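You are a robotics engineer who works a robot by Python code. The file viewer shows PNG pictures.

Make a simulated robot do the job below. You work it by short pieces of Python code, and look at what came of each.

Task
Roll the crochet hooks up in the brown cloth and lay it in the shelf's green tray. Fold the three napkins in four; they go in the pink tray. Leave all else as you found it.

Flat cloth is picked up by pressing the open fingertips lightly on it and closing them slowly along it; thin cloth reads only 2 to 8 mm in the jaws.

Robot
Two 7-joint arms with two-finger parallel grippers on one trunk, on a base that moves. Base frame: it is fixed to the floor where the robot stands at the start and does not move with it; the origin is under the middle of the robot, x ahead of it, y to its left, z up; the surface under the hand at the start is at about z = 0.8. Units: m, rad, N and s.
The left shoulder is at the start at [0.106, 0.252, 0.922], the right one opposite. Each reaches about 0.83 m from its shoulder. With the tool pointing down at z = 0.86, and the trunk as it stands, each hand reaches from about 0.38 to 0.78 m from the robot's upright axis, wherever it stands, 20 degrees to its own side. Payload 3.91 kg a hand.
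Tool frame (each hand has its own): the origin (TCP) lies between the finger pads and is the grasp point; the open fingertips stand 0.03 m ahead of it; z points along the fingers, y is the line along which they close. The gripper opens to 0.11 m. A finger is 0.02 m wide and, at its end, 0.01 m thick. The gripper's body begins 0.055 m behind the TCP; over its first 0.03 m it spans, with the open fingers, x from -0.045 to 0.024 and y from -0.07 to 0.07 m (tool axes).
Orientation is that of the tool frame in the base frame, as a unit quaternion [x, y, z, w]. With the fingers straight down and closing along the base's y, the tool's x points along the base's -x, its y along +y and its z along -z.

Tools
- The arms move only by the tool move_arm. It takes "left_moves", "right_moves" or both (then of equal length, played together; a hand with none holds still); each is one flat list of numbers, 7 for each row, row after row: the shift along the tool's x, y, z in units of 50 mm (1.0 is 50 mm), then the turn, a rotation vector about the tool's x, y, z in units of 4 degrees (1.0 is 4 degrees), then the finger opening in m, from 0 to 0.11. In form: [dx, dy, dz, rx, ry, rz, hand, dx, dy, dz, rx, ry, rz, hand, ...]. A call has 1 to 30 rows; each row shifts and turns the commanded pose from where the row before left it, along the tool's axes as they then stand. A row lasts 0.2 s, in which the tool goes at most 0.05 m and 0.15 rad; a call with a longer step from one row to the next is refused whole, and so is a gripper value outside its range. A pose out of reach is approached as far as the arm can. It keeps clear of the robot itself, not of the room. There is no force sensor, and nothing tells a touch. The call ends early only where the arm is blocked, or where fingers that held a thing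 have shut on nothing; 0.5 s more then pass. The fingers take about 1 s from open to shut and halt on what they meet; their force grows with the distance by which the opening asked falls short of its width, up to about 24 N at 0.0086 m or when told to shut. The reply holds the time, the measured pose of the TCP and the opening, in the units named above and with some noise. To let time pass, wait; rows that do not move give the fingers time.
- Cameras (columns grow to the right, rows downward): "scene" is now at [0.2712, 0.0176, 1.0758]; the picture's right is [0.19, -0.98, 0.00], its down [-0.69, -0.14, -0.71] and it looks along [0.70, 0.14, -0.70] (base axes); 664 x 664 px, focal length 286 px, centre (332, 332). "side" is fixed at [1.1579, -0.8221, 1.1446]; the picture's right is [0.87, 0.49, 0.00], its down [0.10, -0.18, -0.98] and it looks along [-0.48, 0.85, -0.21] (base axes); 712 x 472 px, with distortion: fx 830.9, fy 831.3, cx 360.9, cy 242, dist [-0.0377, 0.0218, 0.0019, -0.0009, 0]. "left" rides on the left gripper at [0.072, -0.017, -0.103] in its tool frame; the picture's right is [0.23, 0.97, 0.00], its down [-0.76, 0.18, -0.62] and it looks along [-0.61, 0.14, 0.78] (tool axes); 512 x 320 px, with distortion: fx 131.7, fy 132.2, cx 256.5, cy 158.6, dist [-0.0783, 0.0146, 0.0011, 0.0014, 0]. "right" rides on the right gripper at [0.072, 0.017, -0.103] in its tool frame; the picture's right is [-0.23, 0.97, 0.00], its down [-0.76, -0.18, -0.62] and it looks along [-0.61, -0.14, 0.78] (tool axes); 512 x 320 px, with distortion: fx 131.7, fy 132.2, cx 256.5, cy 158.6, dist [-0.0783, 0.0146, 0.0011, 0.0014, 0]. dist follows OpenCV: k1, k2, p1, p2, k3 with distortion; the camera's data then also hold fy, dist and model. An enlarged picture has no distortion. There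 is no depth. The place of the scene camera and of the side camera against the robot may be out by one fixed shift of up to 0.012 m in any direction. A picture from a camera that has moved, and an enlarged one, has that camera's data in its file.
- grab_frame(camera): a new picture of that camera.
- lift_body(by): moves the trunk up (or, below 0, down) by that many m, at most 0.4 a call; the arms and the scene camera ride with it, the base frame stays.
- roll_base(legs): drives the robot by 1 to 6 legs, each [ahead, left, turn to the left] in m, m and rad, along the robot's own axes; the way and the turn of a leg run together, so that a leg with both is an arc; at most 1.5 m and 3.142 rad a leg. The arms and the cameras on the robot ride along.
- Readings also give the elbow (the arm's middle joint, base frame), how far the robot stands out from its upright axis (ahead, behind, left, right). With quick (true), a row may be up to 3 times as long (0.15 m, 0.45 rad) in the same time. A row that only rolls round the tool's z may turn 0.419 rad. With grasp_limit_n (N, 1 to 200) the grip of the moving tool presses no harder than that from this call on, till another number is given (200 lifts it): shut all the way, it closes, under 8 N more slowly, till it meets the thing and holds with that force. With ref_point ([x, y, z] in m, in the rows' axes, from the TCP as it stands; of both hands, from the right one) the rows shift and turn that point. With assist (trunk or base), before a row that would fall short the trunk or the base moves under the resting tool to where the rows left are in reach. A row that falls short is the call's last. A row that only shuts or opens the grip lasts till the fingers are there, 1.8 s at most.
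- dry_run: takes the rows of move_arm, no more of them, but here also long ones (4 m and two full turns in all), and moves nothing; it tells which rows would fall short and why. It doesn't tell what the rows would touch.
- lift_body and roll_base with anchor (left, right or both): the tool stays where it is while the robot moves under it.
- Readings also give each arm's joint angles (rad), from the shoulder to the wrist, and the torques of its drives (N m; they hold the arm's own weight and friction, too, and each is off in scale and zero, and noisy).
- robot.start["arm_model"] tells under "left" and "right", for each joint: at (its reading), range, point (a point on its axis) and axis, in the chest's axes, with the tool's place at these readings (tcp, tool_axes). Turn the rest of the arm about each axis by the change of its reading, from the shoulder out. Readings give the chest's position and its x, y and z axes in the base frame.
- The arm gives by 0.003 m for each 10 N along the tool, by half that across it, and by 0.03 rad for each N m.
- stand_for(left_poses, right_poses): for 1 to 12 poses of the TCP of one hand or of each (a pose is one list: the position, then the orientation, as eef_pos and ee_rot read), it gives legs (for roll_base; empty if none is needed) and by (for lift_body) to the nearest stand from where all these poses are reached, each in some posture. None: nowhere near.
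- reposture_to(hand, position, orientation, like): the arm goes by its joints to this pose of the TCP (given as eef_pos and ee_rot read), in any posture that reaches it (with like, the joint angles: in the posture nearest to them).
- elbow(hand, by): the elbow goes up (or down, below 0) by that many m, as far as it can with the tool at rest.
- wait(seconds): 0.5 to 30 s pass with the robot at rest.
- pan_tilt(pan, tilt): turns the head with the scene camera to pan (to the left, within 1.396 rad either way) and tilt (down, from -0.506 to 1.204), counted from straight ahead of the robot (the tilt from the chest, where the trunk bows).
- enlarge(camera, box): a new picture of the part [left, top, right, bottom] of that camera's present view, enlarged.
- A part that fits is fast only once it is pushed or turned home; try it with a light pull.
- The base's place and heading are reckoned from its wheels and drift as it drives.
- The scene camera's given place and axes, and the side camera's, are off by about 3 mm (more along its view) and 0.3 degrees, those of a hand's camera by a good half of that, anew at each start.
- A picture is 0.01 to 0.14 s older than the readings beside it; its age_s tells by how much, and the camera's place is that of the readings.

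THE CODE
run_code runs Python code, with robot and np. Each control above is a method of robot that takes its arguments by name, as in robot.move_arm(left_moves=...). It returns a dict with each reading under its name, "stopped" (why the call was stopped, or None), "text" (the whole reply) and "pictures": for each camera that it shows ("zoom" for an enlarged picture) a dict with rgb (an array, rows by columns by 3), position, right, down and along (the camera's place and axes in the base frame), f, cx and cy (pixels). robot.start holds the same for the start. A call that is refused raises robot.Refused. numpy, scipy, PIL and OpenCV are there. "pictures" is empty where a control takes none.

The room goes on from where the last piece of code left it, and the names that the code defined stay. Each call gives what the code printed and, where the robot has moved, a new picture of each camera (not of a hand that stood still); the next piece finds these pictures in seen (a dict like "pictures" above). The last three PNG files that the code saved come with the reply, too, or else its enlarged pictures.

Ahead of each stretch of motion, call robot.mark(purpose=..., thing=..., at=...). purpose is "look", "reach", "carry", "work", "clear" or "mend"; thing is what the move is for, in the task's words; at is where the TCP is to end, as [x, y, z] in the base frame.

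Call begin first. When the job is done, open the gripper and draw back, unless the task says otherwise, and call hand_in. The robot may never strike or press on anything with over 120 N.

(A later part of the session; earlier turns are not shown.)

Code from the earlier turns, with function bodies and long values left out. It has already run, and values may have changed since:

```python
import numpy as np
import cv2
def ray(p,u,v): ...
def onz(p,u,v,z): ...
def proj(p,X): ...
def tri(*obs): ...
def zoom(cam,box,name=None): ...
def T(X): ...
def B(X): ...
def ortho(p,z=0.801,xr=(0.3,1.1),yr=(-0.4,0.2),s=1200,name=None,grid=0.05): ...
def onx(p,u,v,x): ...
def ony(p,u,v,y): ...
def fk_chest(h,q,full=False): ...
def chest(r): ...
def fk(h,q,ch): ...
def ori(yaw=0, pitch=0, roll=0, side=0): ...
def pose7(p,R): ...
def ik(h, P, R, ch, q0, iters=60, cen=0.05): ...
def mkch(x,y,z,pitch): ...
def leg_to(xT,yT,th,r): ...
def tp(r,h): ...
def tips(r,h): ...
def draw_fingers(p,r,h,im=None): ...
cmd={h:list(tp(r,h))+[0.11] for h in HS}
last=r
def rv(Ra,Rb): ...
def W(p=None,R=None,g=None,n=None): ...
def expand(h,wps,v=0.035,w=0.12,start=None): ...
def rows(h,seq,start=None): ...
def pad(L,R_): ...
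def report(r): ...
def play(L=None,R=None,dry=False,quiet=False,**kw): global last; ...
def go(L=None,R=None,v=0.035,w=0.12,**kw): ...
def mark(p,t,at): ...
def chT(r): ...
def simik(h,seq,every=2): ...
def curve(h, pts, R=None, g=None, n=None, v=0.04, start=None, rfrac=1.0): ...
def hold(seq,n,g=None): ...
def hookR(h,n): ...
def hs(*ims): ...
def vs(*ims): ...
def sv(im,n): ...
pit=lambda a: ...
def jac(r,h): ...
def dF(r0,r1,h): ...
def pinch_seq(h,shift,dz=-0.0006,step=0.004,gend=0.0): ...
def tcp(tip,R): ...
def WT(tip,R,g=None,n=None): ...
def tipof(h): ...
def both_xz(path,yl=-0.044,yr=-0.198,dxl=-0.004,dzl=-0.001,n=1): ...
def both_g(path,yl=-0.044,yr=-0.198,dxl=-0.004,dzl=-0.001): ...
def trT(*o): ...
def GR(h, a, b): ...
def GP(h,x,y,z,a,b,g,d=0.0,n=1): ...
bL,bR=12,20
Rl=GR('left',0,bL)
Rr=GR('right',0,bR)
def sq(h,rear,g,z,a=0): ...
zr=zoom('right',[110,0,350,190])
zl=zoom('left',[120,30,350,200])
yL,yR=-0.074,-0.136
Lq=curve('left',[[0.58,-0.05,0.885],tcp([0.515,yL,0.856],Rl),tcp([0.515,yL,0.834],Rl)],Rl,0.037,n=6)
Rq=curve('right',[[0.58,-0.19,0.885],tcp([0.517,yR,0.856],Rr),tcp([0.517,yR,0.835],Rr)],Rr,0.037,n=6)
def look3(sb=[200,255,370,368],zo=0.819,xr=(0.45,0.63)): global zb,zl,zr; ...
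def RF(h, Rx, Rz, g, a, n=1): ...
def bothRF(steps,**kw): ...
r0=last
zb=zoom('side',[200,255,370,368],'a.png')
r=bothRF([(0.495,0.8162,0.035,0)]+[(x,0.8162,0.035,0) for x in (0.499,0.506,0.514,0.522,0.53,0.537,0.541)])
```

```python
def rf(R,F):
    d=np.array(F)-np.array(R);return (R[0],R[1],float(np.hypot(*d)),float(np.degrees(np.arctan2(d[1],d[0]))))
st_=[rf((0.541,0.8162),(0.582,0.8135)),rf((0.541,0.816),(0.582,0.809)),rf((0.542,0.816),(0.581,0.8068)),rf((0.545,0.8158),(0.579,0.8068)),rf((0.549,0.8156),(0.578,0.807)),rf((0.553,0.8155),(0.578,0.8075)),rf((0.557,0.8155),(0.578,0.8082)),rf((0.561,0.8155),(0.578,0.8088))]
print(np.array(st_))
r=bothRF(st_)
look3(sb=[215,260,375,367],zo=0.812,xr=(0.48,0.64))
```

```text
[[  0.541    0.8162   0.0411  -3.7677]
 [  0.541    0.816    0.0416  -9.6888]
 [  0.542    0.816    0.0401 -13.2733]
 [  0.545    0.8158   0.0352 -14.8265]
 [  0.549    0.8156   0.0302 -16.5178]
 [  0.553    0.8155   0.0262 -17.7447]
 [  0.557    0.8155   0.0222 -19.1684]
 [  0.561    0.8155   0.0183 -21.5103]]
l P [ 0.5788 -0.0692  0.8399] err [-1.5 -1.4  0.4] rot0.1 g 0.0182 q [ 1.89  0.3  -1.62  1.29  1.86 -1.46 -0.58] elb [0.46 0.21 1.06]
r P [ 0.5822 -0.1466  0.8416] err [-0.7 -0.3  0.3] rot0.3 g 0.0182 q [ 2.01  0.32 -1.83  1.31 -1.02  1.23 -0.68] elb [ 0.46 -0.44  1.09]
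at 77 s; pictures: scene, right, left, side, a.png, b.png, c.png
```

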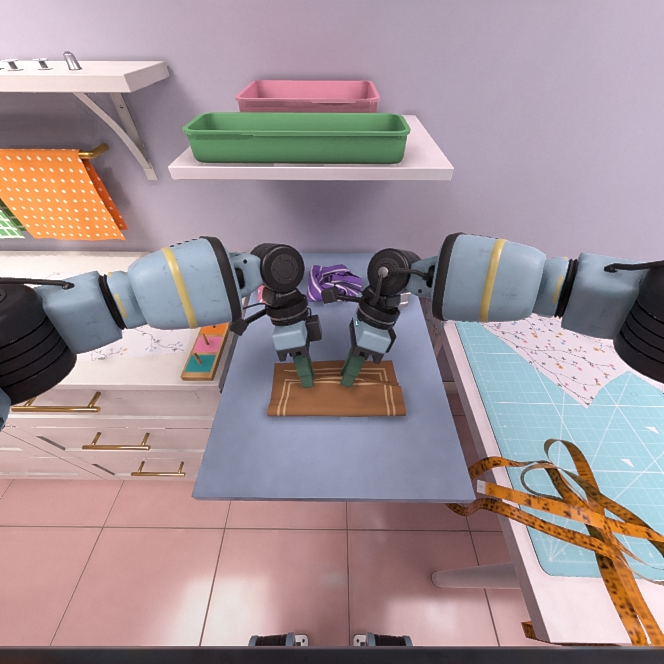

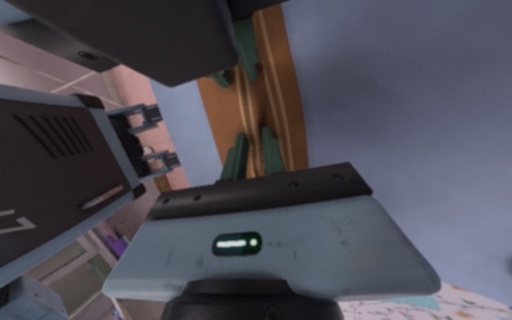

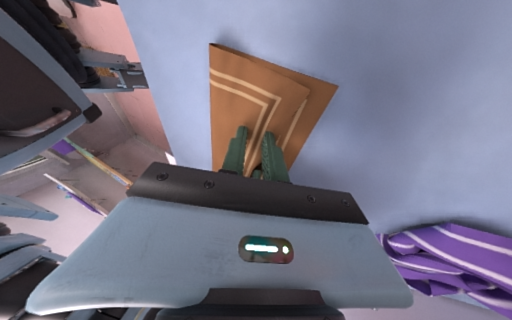

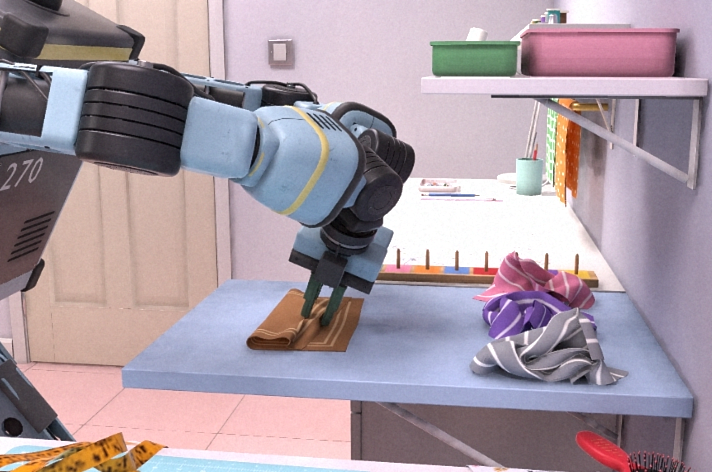

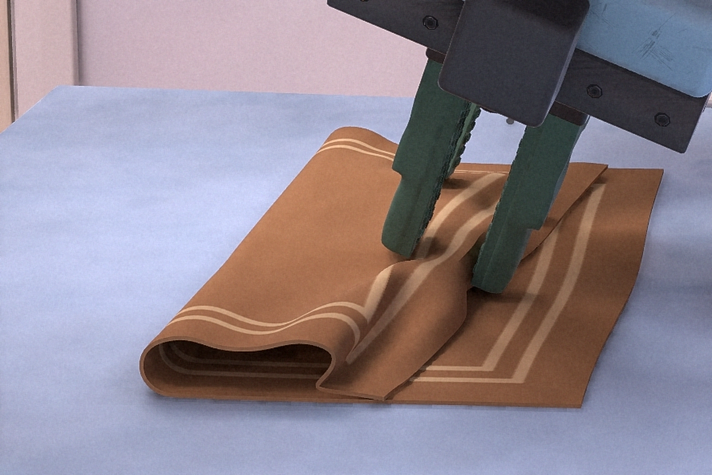

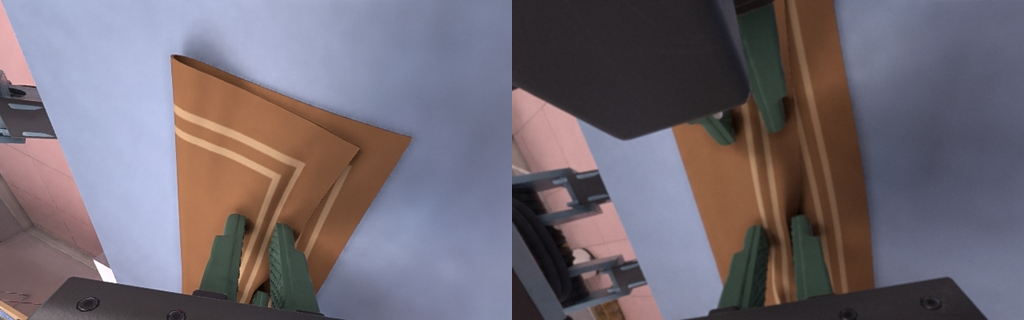

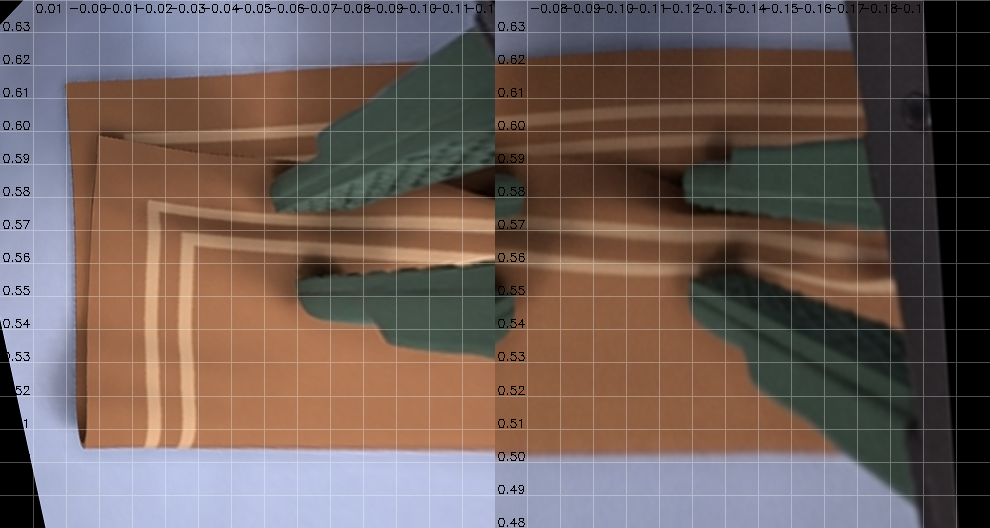

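```python
zb=zoom('side',[270,285,350,338]);im=draw_fingers(zb,r,'right');sv(draw_fingers(zb,r,'left',im),'a.png')
zr=zoom('right',[210,60,300,165]);zl=zoom('left',[215,95,305,180])
sv(vs(cv2.resize(zl['rgb'],None,fx=1.5,fy=1.5),cv2.resize(zr['rgb'],None,fx=1.5,fy=1.5)),'b.png')
za=zoom('scene',[280,345,390,425]);im=draw_fingers(za,r,'right');sv(draw_fingers(za,r,'left',im),'c.png')
```

```text
at 77 s; pictures: a.png, b.png, c.png
```

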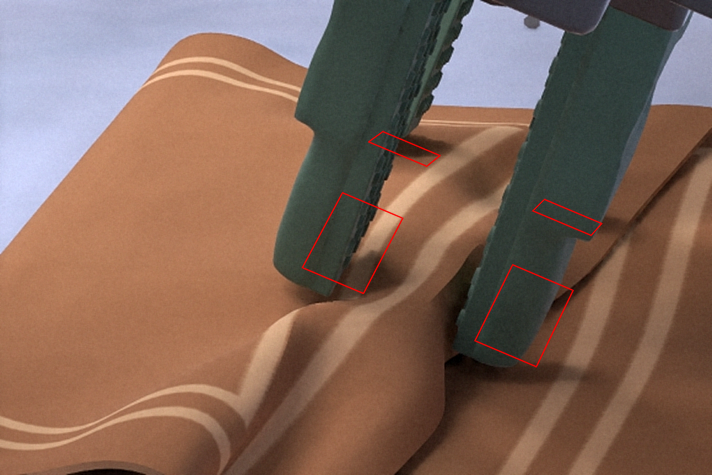

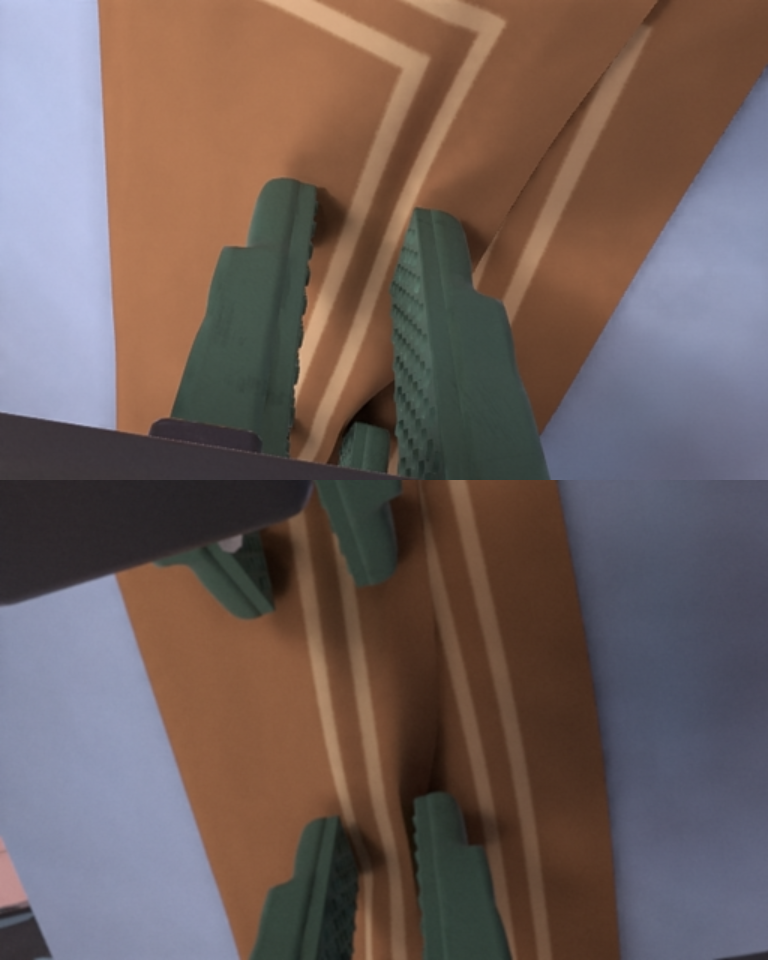

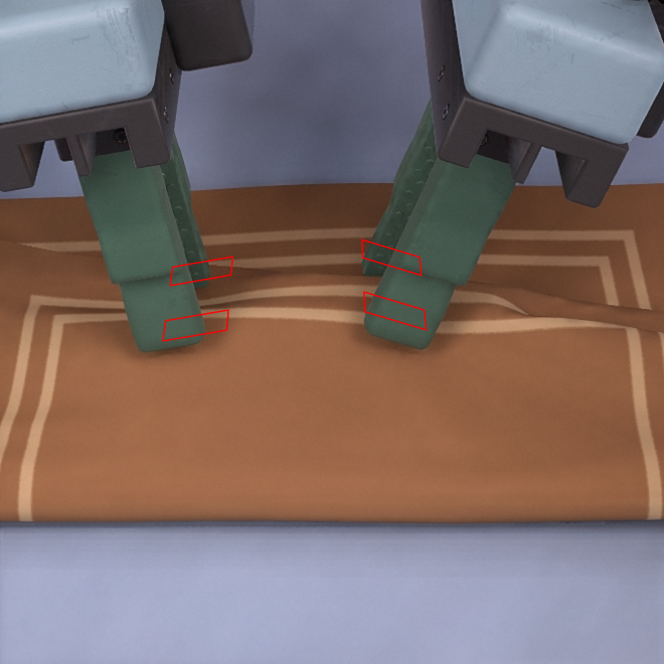

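```python
mark('mend','brown cloth',[0.57,-0.075,0.838])
Ls=[rf((0.557,0.8195),(0.585,0.812)),rf((0.548,0.8195),(0.598,0.810)),rf((0.545,0.817),(0.600,0.8055)),rf((0.545,0.8148),(0.599,0.8040)),rf((0.545,0.8145),(0.594,0.8042)),rf((0.545,0.8145),(0.589,0.8044)),rf((0.545,0.8145),(0.584,0.8047)),rf((0.545,0.8145),(0.579,0.805))]
Rs=[rf((0.557,0.819),(0.579,0.809)),rf((0.551,0.819),(0.579,0.808)),rf((0.545,0.817),(0.579,0.8065))]+[rf((0.545,0.814),(0.579,0.8052))]*5
yL=-0.08;yR=-0.14
r=go([RF('left',*s) for s in Ls],[RF('right',*s) for s in Rs])
def close3():
    global zb,zr,zl,za
    zb=zoom('side',[235,275,365,362],'a.png')
    zr=zoom('right',[190,50,320,175]);zl=zoom('left',[195,70,325,180])
    sv(vs(cv2.resize(zl['rgb'],None,fx=1.5,fy=1.5),cv2.resize(zr['rgb'],None,fx=1.5,fy=1.5)),'b.png')
    za=zoom('scene',[255,335,415,435],'c.png')
close3()
```

```text
l P [ 0.569  -0.0746  0.838 ] err [-0.9 -0.8 -0. ] rot0.1 g 0.0336 q [ 1.91  0.34 -1.65  1.43  1.78 -1.37 -0.5 ] elb [0.46 0.22 1.06]
r P [ 0.5716 -0.1512  0.8407] err [-0.5 -1.   0.9] rot0.2 g 0.035 q [ 2.07  0.39 -1.89  1.49 -1.12  1.08 -0.59] elb [ 0.46 -0.46  1.11]
at 79 s; pictures: scene, right, left, side, a.png, b.png, c.png
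```

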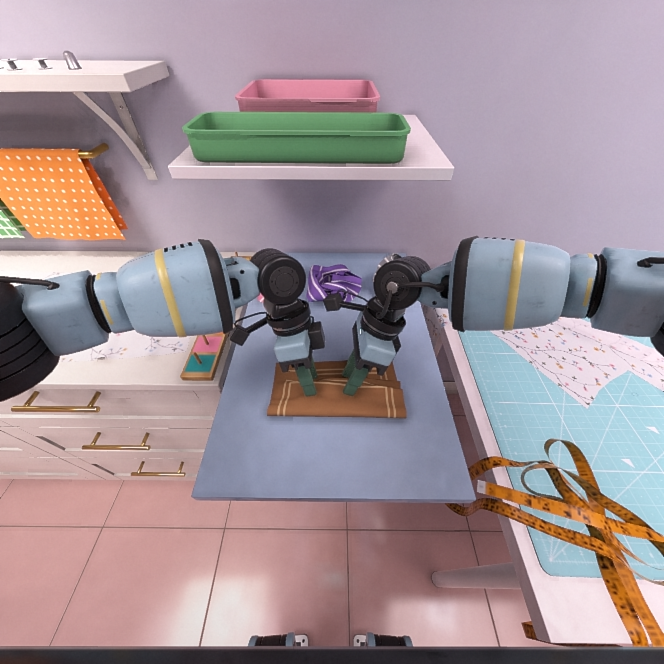

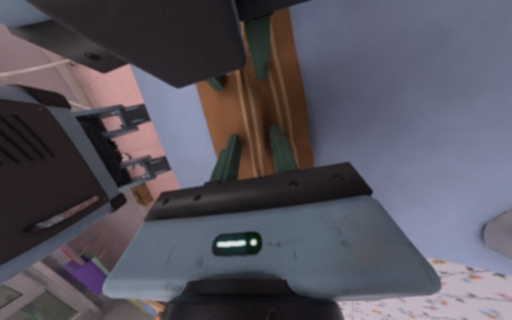

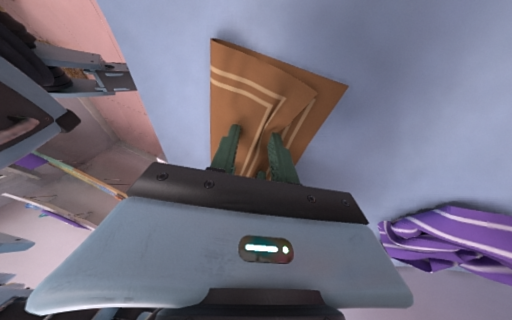

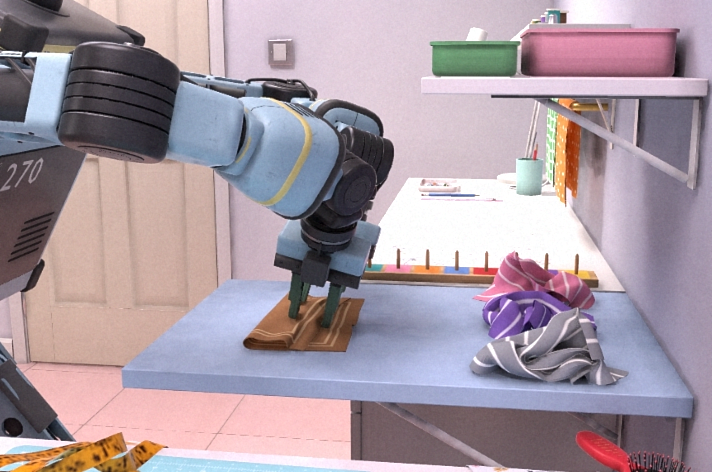

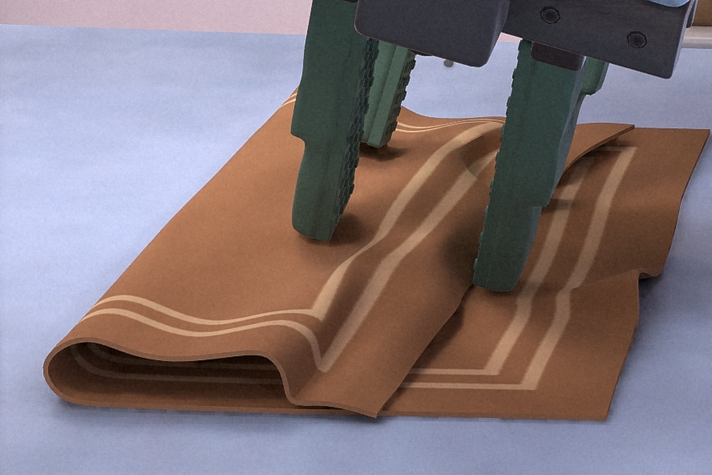

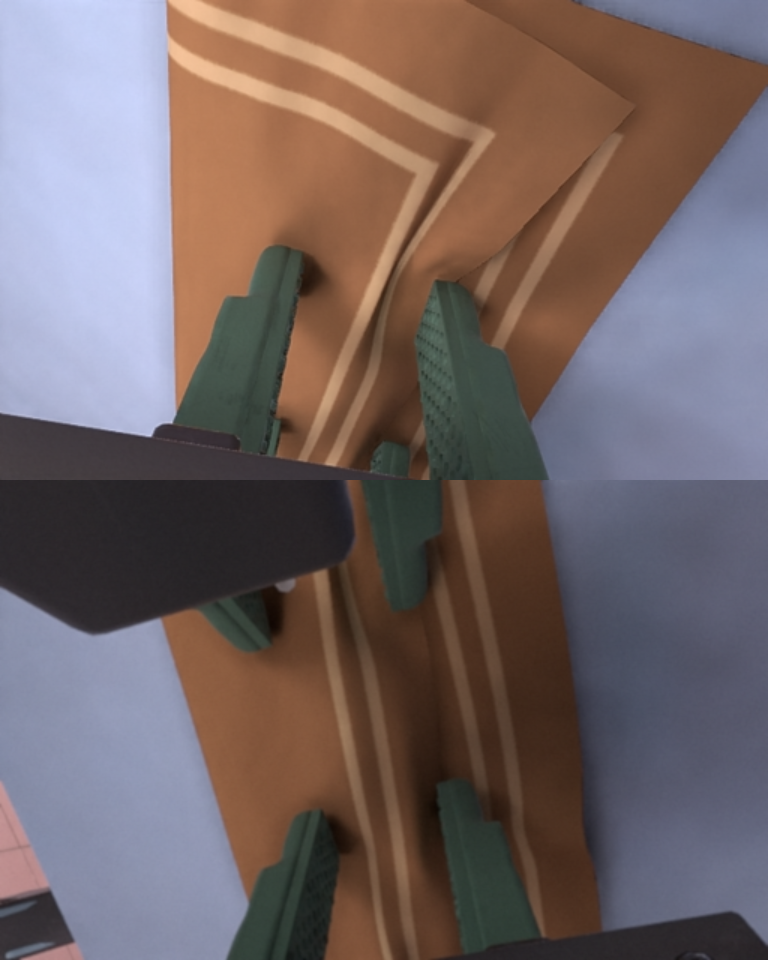

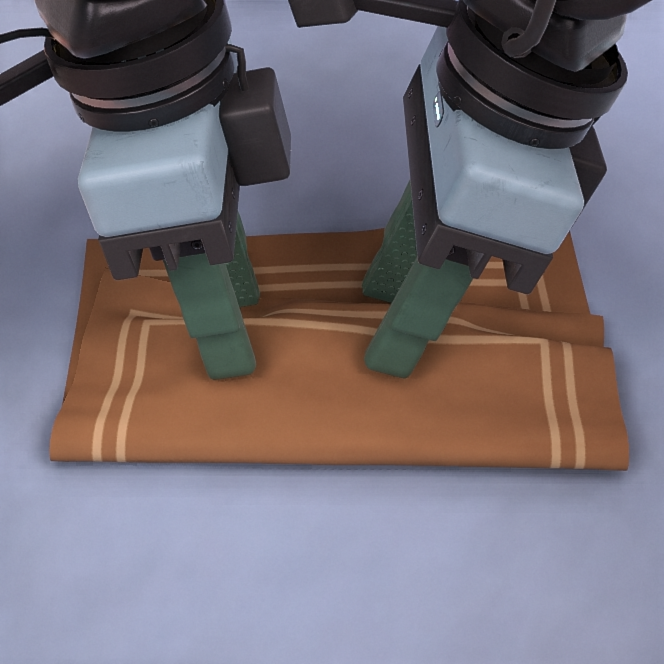

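```python
mark('work','brown cloth',[0.583,-0.075,0.838])
S_=[rf((0.548,0.8135),(0.579,0.805)),rf((0.552,0.8133),(0.579,0.8052)),rf((0.556,0.8133),(0.5795,0.8055)),rf((0.560,0.8135),(0.58,0.806))]
r=bothRF(S_)
close3()
```

```text
l P [ 0.579  -0.0749  0.8379] err [-1.3 -1.2  0.7] rot0.1 g 0.0216 q [ 1.89  0.29 -1.62  1.29  1.86 -1.44 -0.58] elb [0.46 0.21 1.06]
r P [ 0.5825 -0.1512  0.8402] err [-0.4 -1.   1.2] rot0.1 g 0.0207 q [ 2.02  0.34 -1.85  1.34 -1.02  1.2  -0.68] elb [ 0.46 -0.45  1.1 ]
at 80 s; pictures: scene, right, left, side, a.png, b.png, c.png
```

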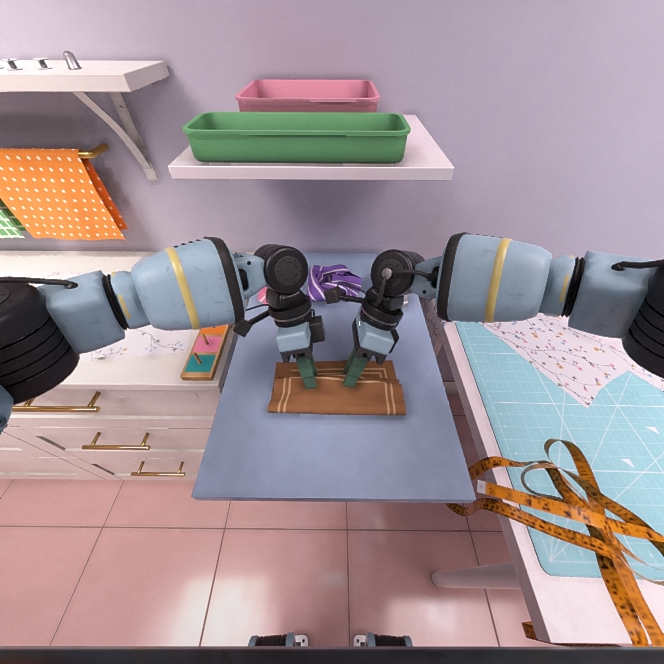

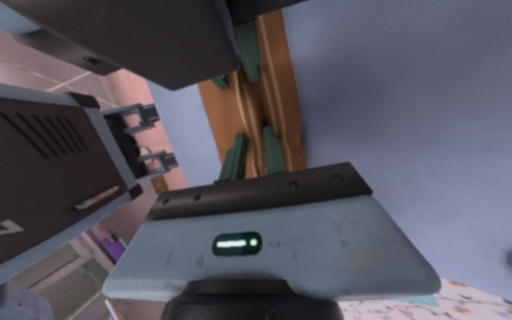

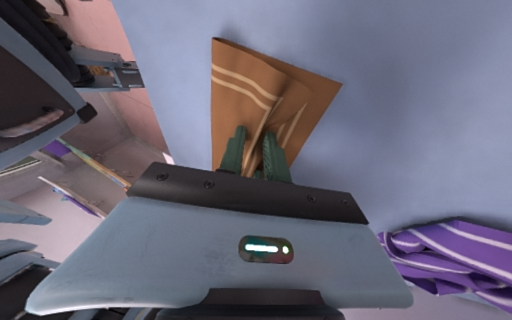

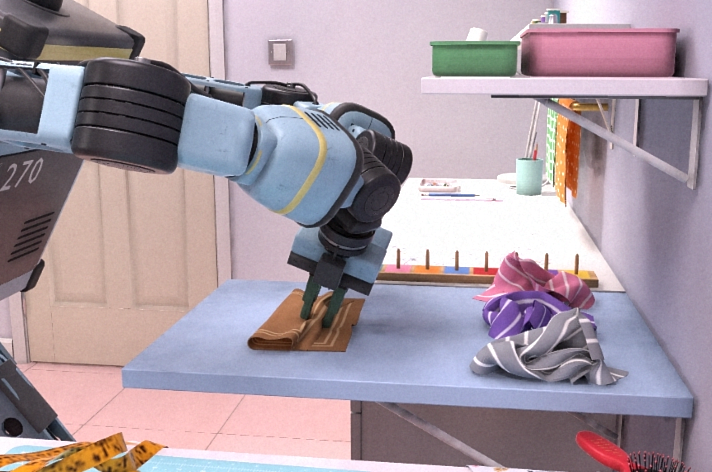

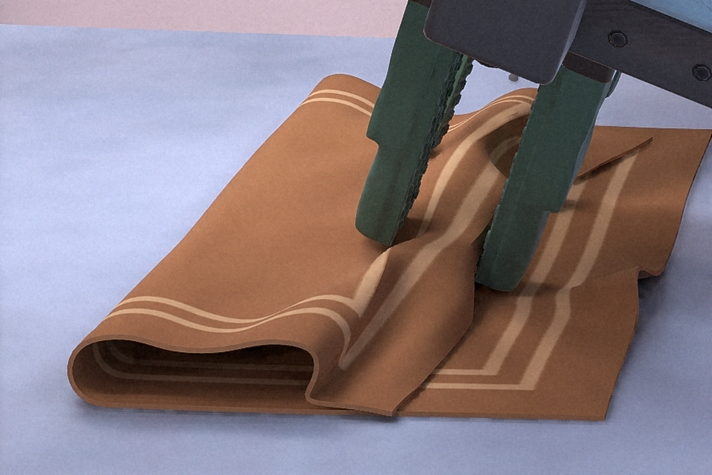

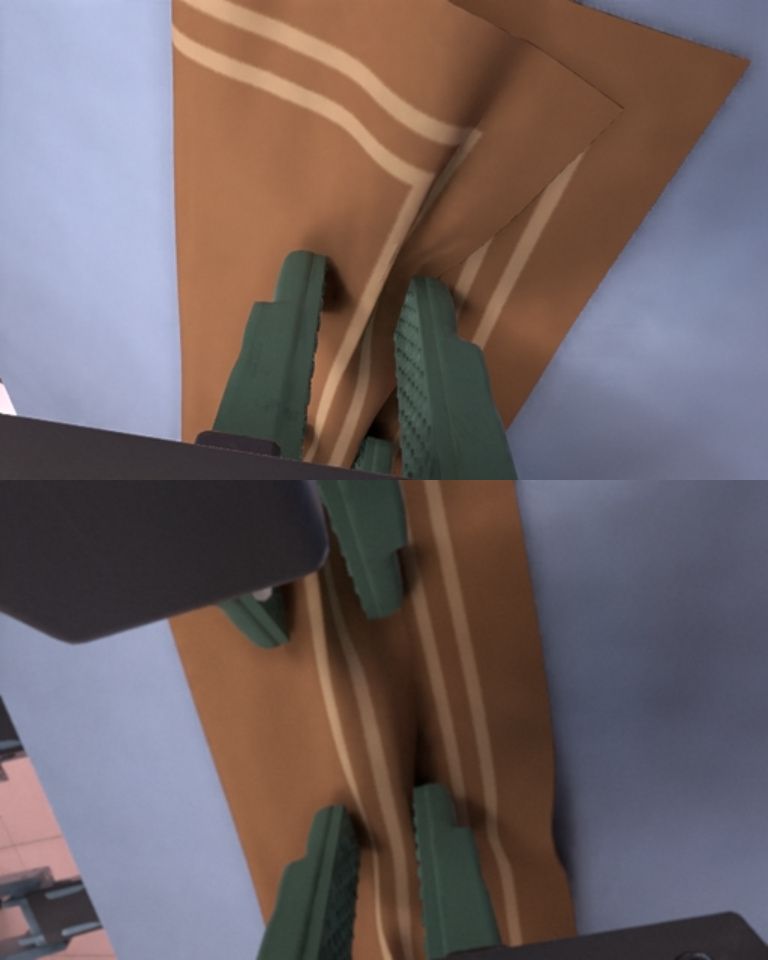

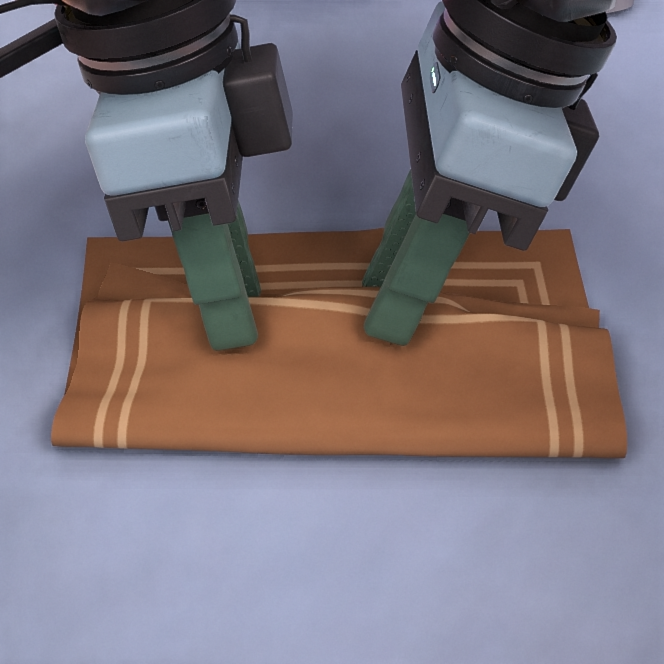

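```python
mark('mend','brown cloth',[0.488,-0.092,0.845])
yL=-0.092
Lq=expand('left',[GP('left',0.568,-0.08,0.817,-18,bL,0.03),GP('left',0.562,-0.083,0.829,-13,9,0.026),GP('left',0.557,-0.088,0.832,-7,5,0.012),GP('left',0.555,yL,0.828,-2,1,0.0),GP('left',0.555,yL,0.820,0,0,0.0),GP('left',0.555,yL,0.815,0,0,0.0)]+[GP('left',x,yL,0.8148,0,0,0.0) for x in (0.551,0.542,0.531,0.519,0.507,0.496,0.489)])
Rq=expand('right',[GP('right',0.575,-0.142,0.822,-18,bR,0.03),GP('right',0.578,-0.155,0.838,-15,bR,0.03)])
Rq+=curve('right',[tcp([0.59,-0.18,0.85],Rr),tcp([0.603,-0.175,0.84],Rr)],GR('right',0,bR),0.028,n=6,start=Rq[-1])
r=play(Lq,Rq)
look3(sb=[200,260,375,377],zo=0.802,xr=(0.46,0.64));za=zoom('scene',[255,335,415,445],'b.png')
```

```text
l P [ 0.4885 -0.0932  0.8452] err [-0.5 -1.2  0.4] rot0.3 g 0.0 q [ 2.04  0.29 -1.79  1.87  1.48 -1.36  0.02] elb [0.46 0.21 1.1 ]
r P [ 0.6027 -0.1859  0.8681] err [-0.3 -0.6 -0.1] rot0.1 g 0.0297 q [ 2.17  0.5  -1.93  1.63 -1.3   0.95 -0.56] elb [ 0.44 -0.5   1.14]
at 83 s; pictures: scene, right, left, side, a.png, c.png, b.png
```

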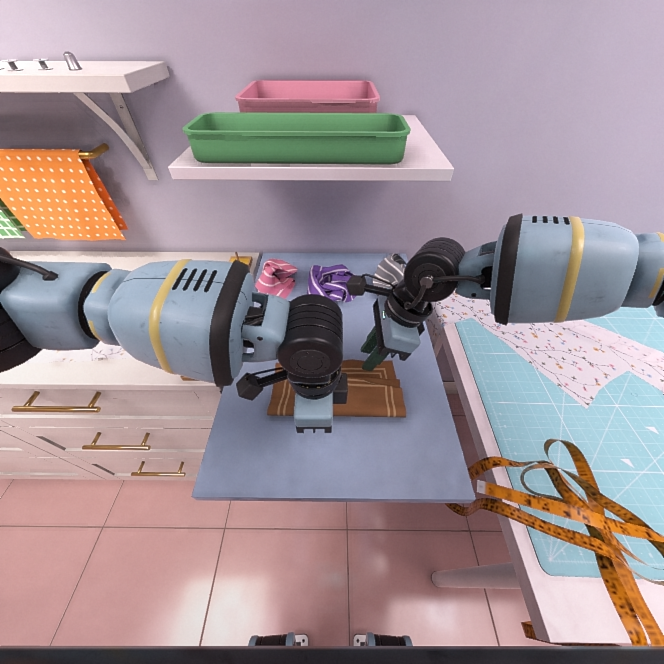

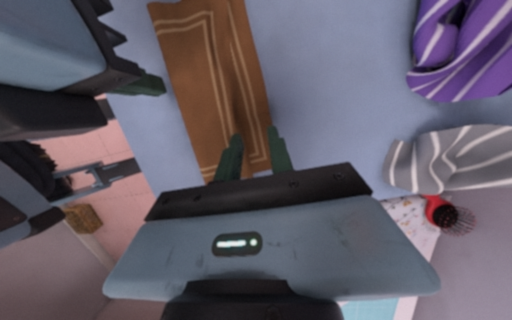

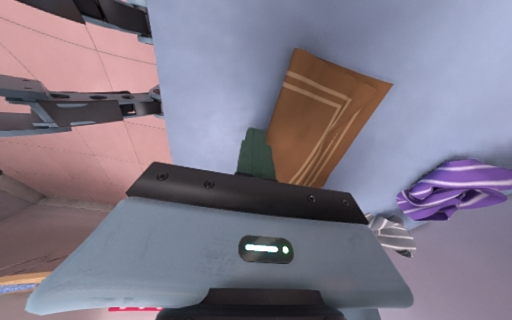

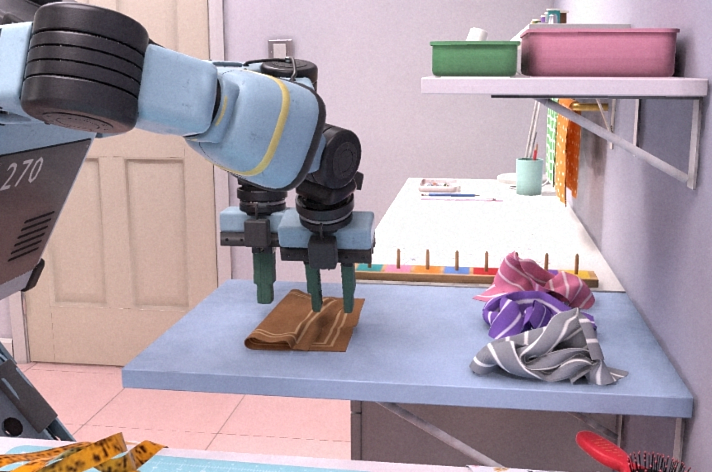

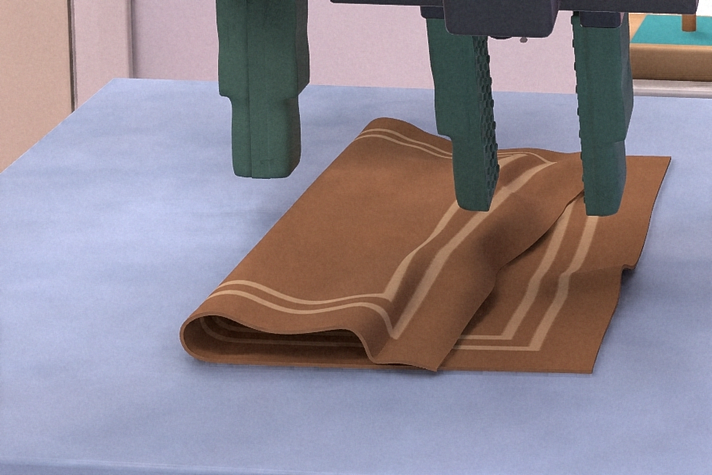

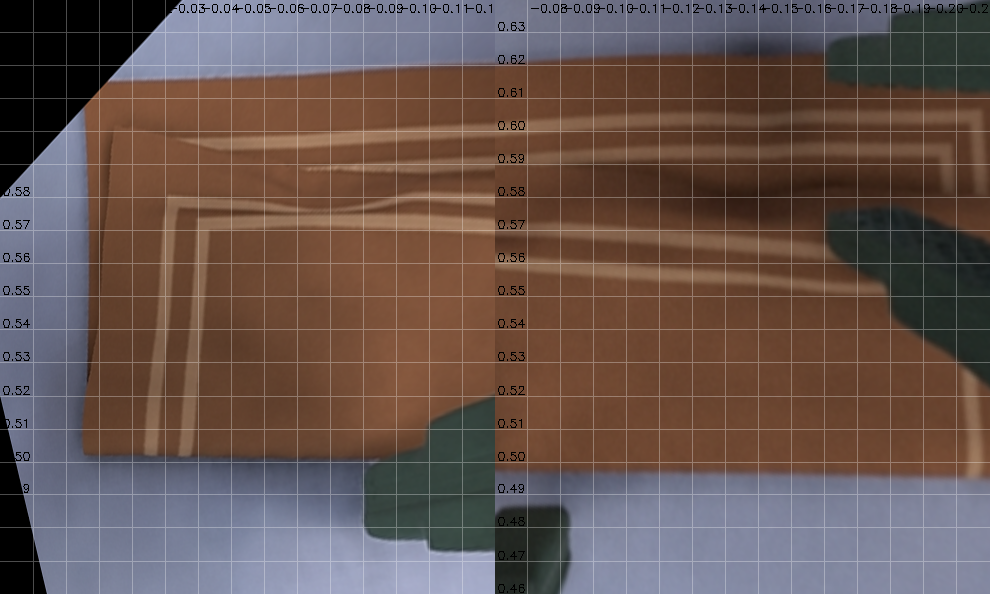

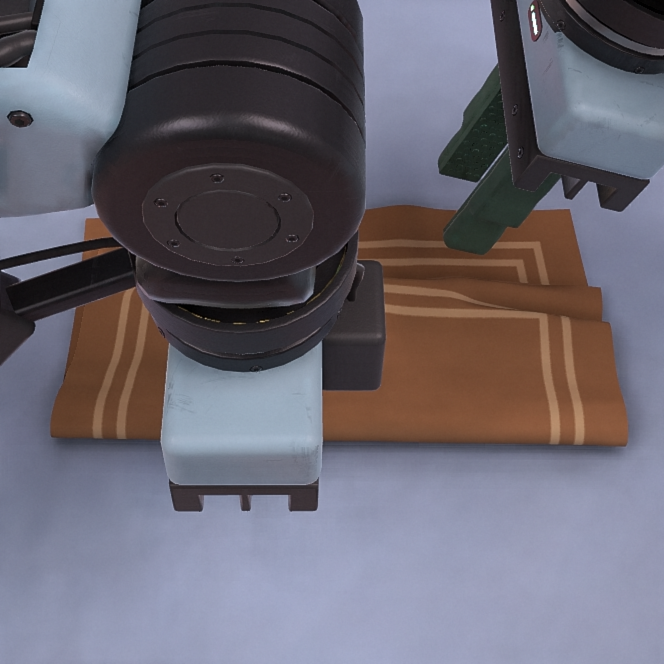

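```python
Lq=curve('left',[[0.49,yL,0.865],[0.555,yL,0.865],[0.555,yL,0.849]],n=4)
Lq+=expand('left',[GP('left',0.555,yL,0.8145,0,0,0.0),GP('left',0.555,yL,0.8118,0,0,0.0)],start=Lq[-1])
r=play(Lq)
zb=zoom('side',[250,270,350,337],'a.png')
e=tp(r,'left')[0][2]-cmd['left'][0][2];print(e)
if e>0.0008:
    r=go([GP('left',x,yL,0.8122,0,0,0.0) for x in (0.551,0.542,0.531,0.519,0.507,0.496,0.489)])
    look3(sb=[200,260,375,377],zo=0.802,xr=(0.46,0.64));za=zoom('scene',[255,335,415,445],'b.png')
```

```text
l P [ 0.5544 -0.0934  0.8436] err [-0.6 -1.4  1.8] rot0.0 g 0.0 q [ 2.03  0.25 -1.78  1.62  1.52 -1.36 -0.2 ] elb [0.46 0.2  1.1 ]
r P [ 0.6026 -0.1859  0.868 ] err [-0.4 -0.7 -0.2] rot0.1 g 0.0297 q [ 2.17  0.5  -1.93  1.62 -1.3   0.95 -0.56] elb [ 0.44 -0.5   1.14]
0.0018000000000000238
l P [ 0.4883 -0.0935  0.8441] err [-0.7 -1.5  1.9] rot0.2 g 0.0 q [ 2.04  0.29 -1.8   1.87  1.48 -1.35  0.02] elb [0.46 0.21 1.1 ]
r P [ 0.6027 -0.186   0.8682] err [-0.3 -0.7  0. ] rot0.1 g 0.0297 q [ 2.17  0.5  -1.93  1.63 -1.3   0.95 -0.55] elb [ 0.44 -0.5   1.14]
at 87 s; pictures: scene, side, a.png, c.png, b.png
```

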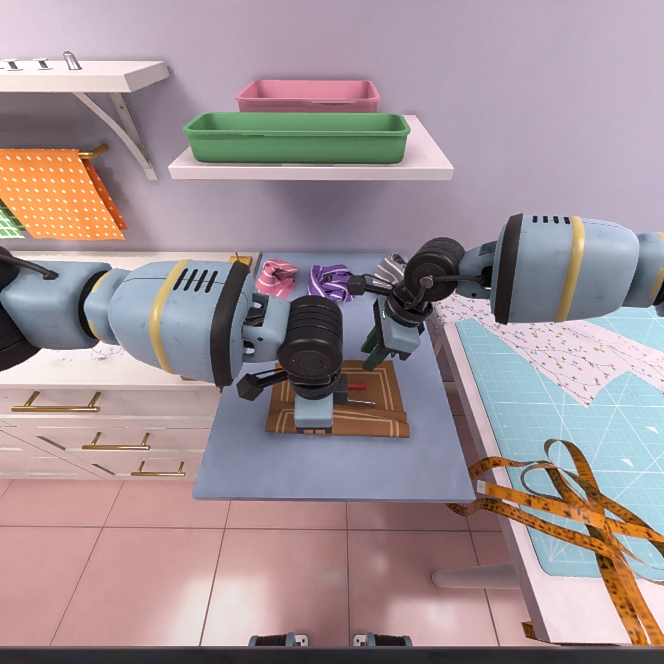

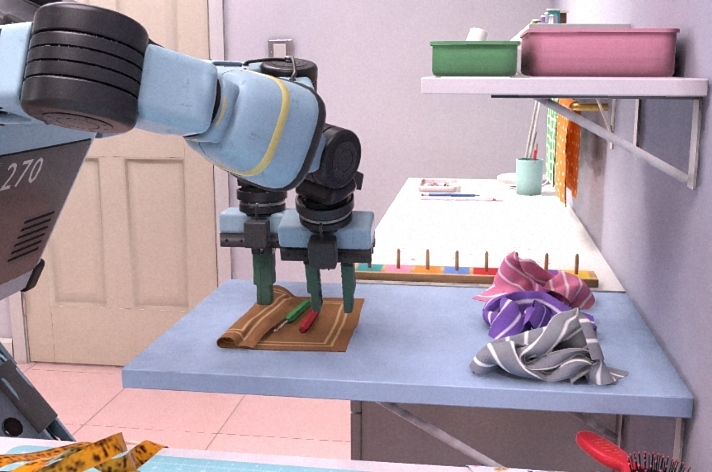

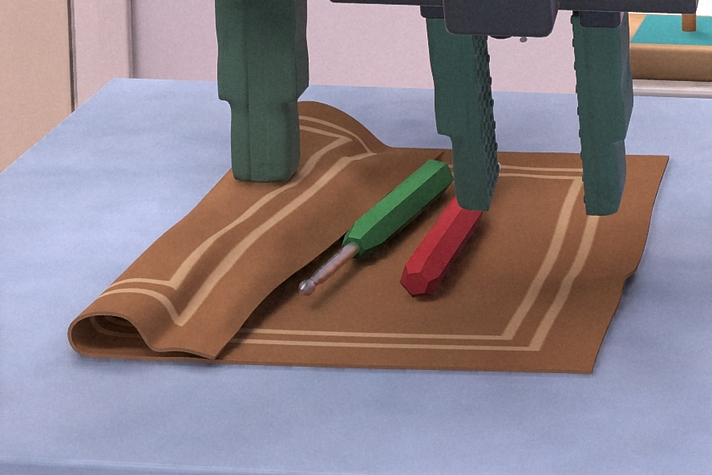

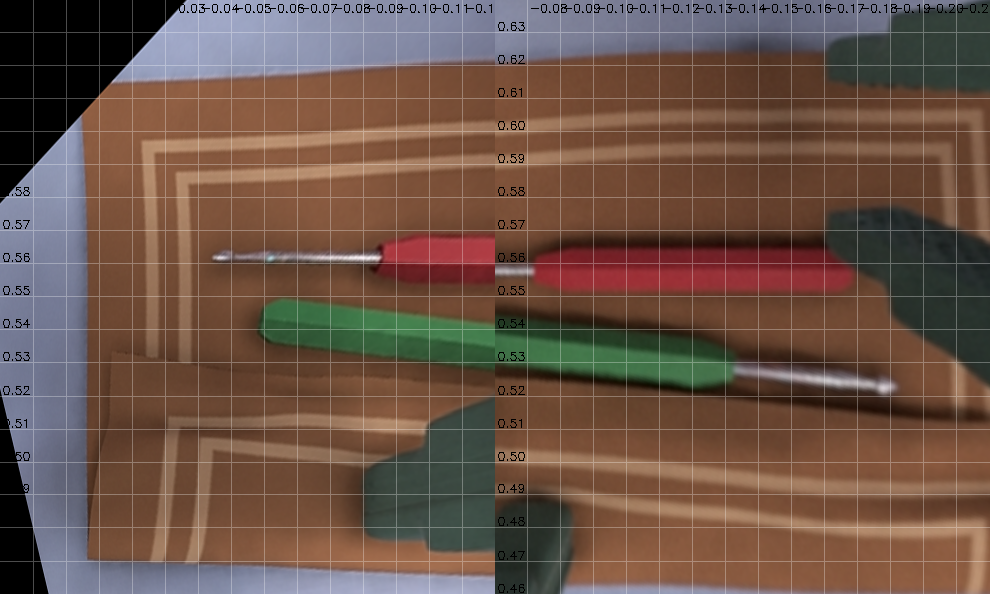

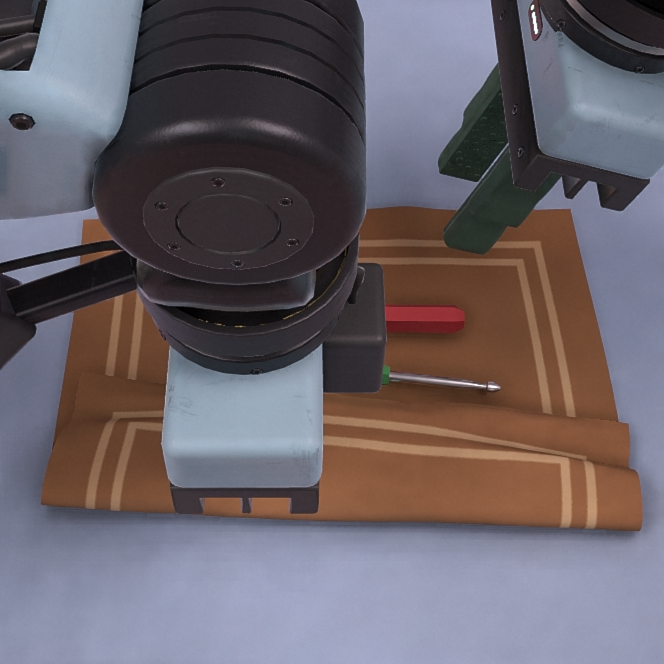

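```python
zb=zoom('side',[235,280,335,347],'a.png')
zr=zoom('right',[170,10,270,150],'b.png');zl=zoom('left',[250,60,360,185],'c.png')
```

```text
at 87 s; pictures: a.png, b.png, c.png
```

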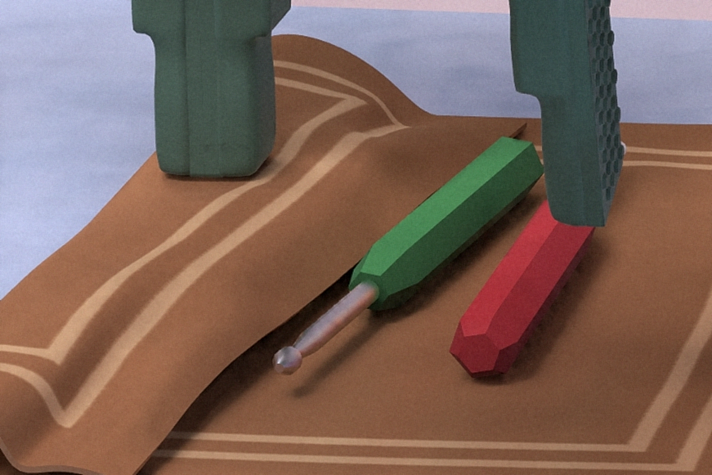

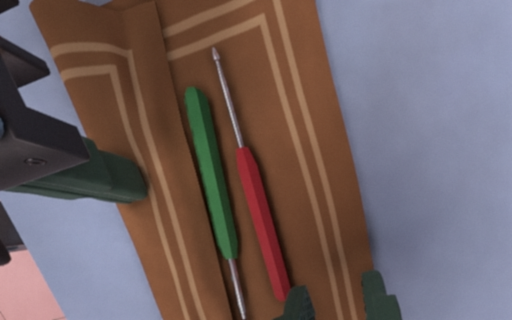

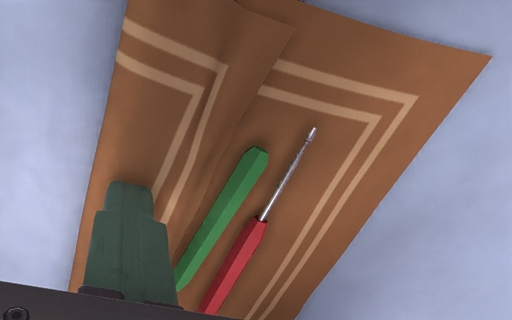

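```python
yL=-0.122;bL0=bL;bL=0
mark('work','brown cloth',[0.487,yL,0.832])
Ls=[RF('left',0.489,0.824,0.0,0),RF('left',0.472,0.83,0.026,0),RF('left',0.456,0.826,0.052,0),RF('left',0.451,0.817,0.06,0),RF('left',0.451,0.811,0.06,0),RF('left',0.455,0.809,0.06,0),RF('left',0.460,0.807,0.06,0),RF('left',0.462,0.8035,0.06,0),RF('left',0.462,0.802,0.06,0)]
Ls[0]['p'][1]=-0.1;Ls[1]['p'][1]=-0.115
Rq=curve('right',[[0.615,-0.25,0.885],[0.62,-0.33,0.885]],n=5)
r=play(expand('left',Ls),Rq)
def close1():
    global zb,zl,za
    zb=zoom('side',[205,275,345,368],'a.png');zl=zoom('left',[185,60,335,180],'b.png');za=zoom('scene',[255,345,415,445],'c.png')
close1()
```

```text
l P [ 0.4918 -0.1231  0.8327] err [-0.2 -1.1  0.7] rot0.2 g 0.0594 q [ 2.02  0.2  -1.8   1.77  1.48 -1.34  0.02] elb [0.47 0.18 1.1 ]
r P [ 0.6195 -0.3307  0.8851] err [-0.5 -0.7  0.1] rot0.1 g 0.0297 q [ 2.19  0.81 -1.92  1.62 -1.22  1.08 -0.88] elb [ 0.39 -0.59  1.14]
at 89 s; pictures: scene, right, left, side, a.png, b.png, c.png
```

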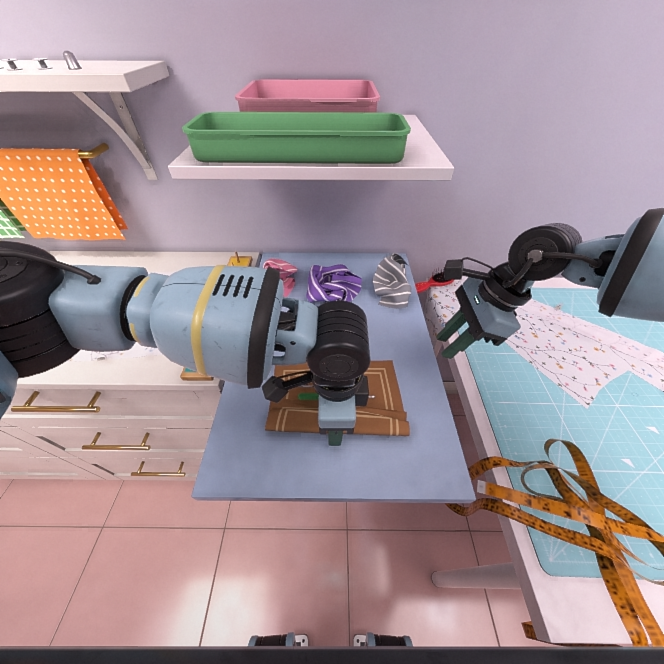

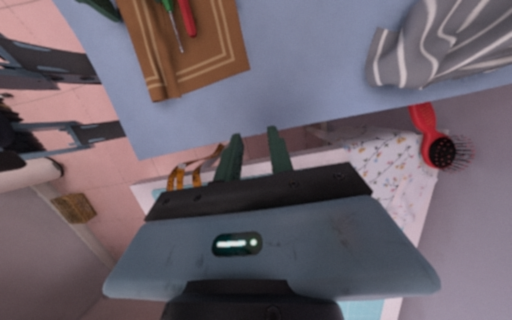

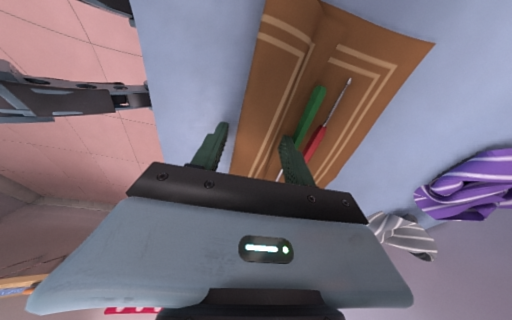

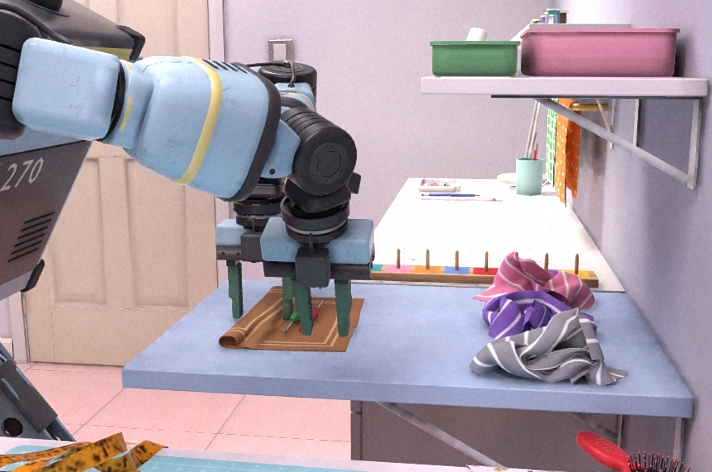

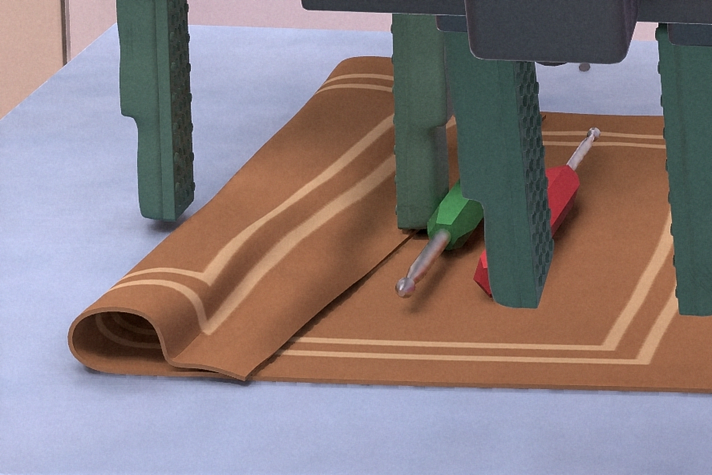

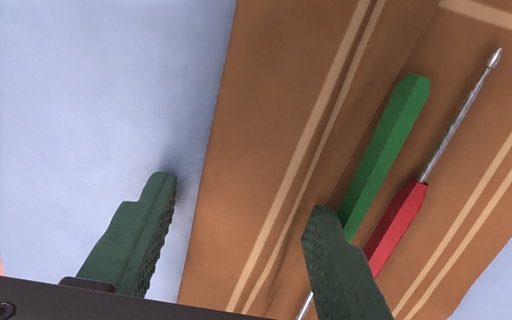

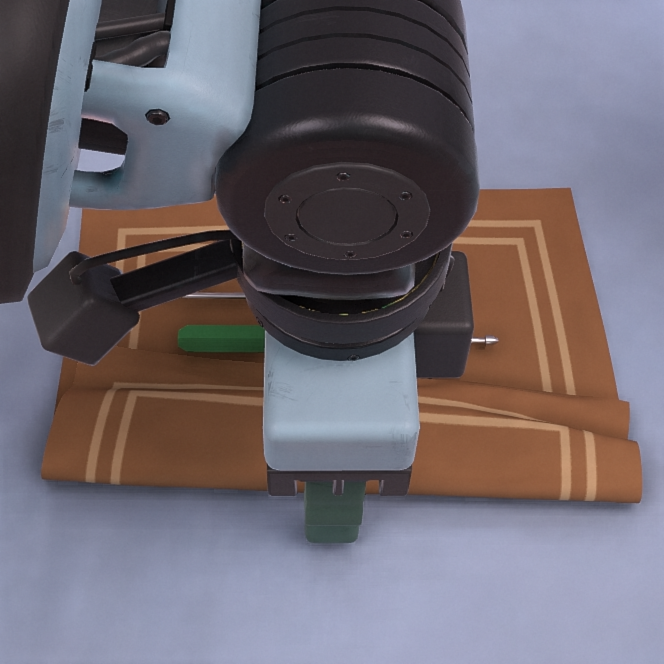

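```python
Ls=[rf((0.462,0.8055),(0.522,0.8055)),rf((0.462,0.806),(0.528,0.806)),rf((0.462,0.8045),(0.533,0.8045)),rf((0.462,0.8015),(0.533,0.8015)),rf((0.462,0.8012),(0.529,0.8012)),rf((0.463,0.8012),(0.525,0.8012)),rf((0.464,0.8014),(0.521,0.8014)),rf((0.465,0.8016),(0.517,0.8016))]
r=go([RF('left',*s) for s in Ls]);close1()
```

```text
l P [ 0.4905 -0.1233  0.8317] err [-0.5 -1.3  0.1] rot0.1 g 0.0529 q [ 2.01  0.2  -1.8   1.78  1.47 -1.35  0.02] elb [0.47 0.18 1.09]
r P [ 0.6195 -0.3307  0.8851] err [-0.5 -0.7  0.1] rot0.1 g 0.0297 q [ 2.19  0.81 -1.92  1.62 -1.22  1.08 -0.88] elb [ 0.39 -0.59  1.14]
at 91 s; pictures: scene, left, side, a.png, b.png, c.png
```

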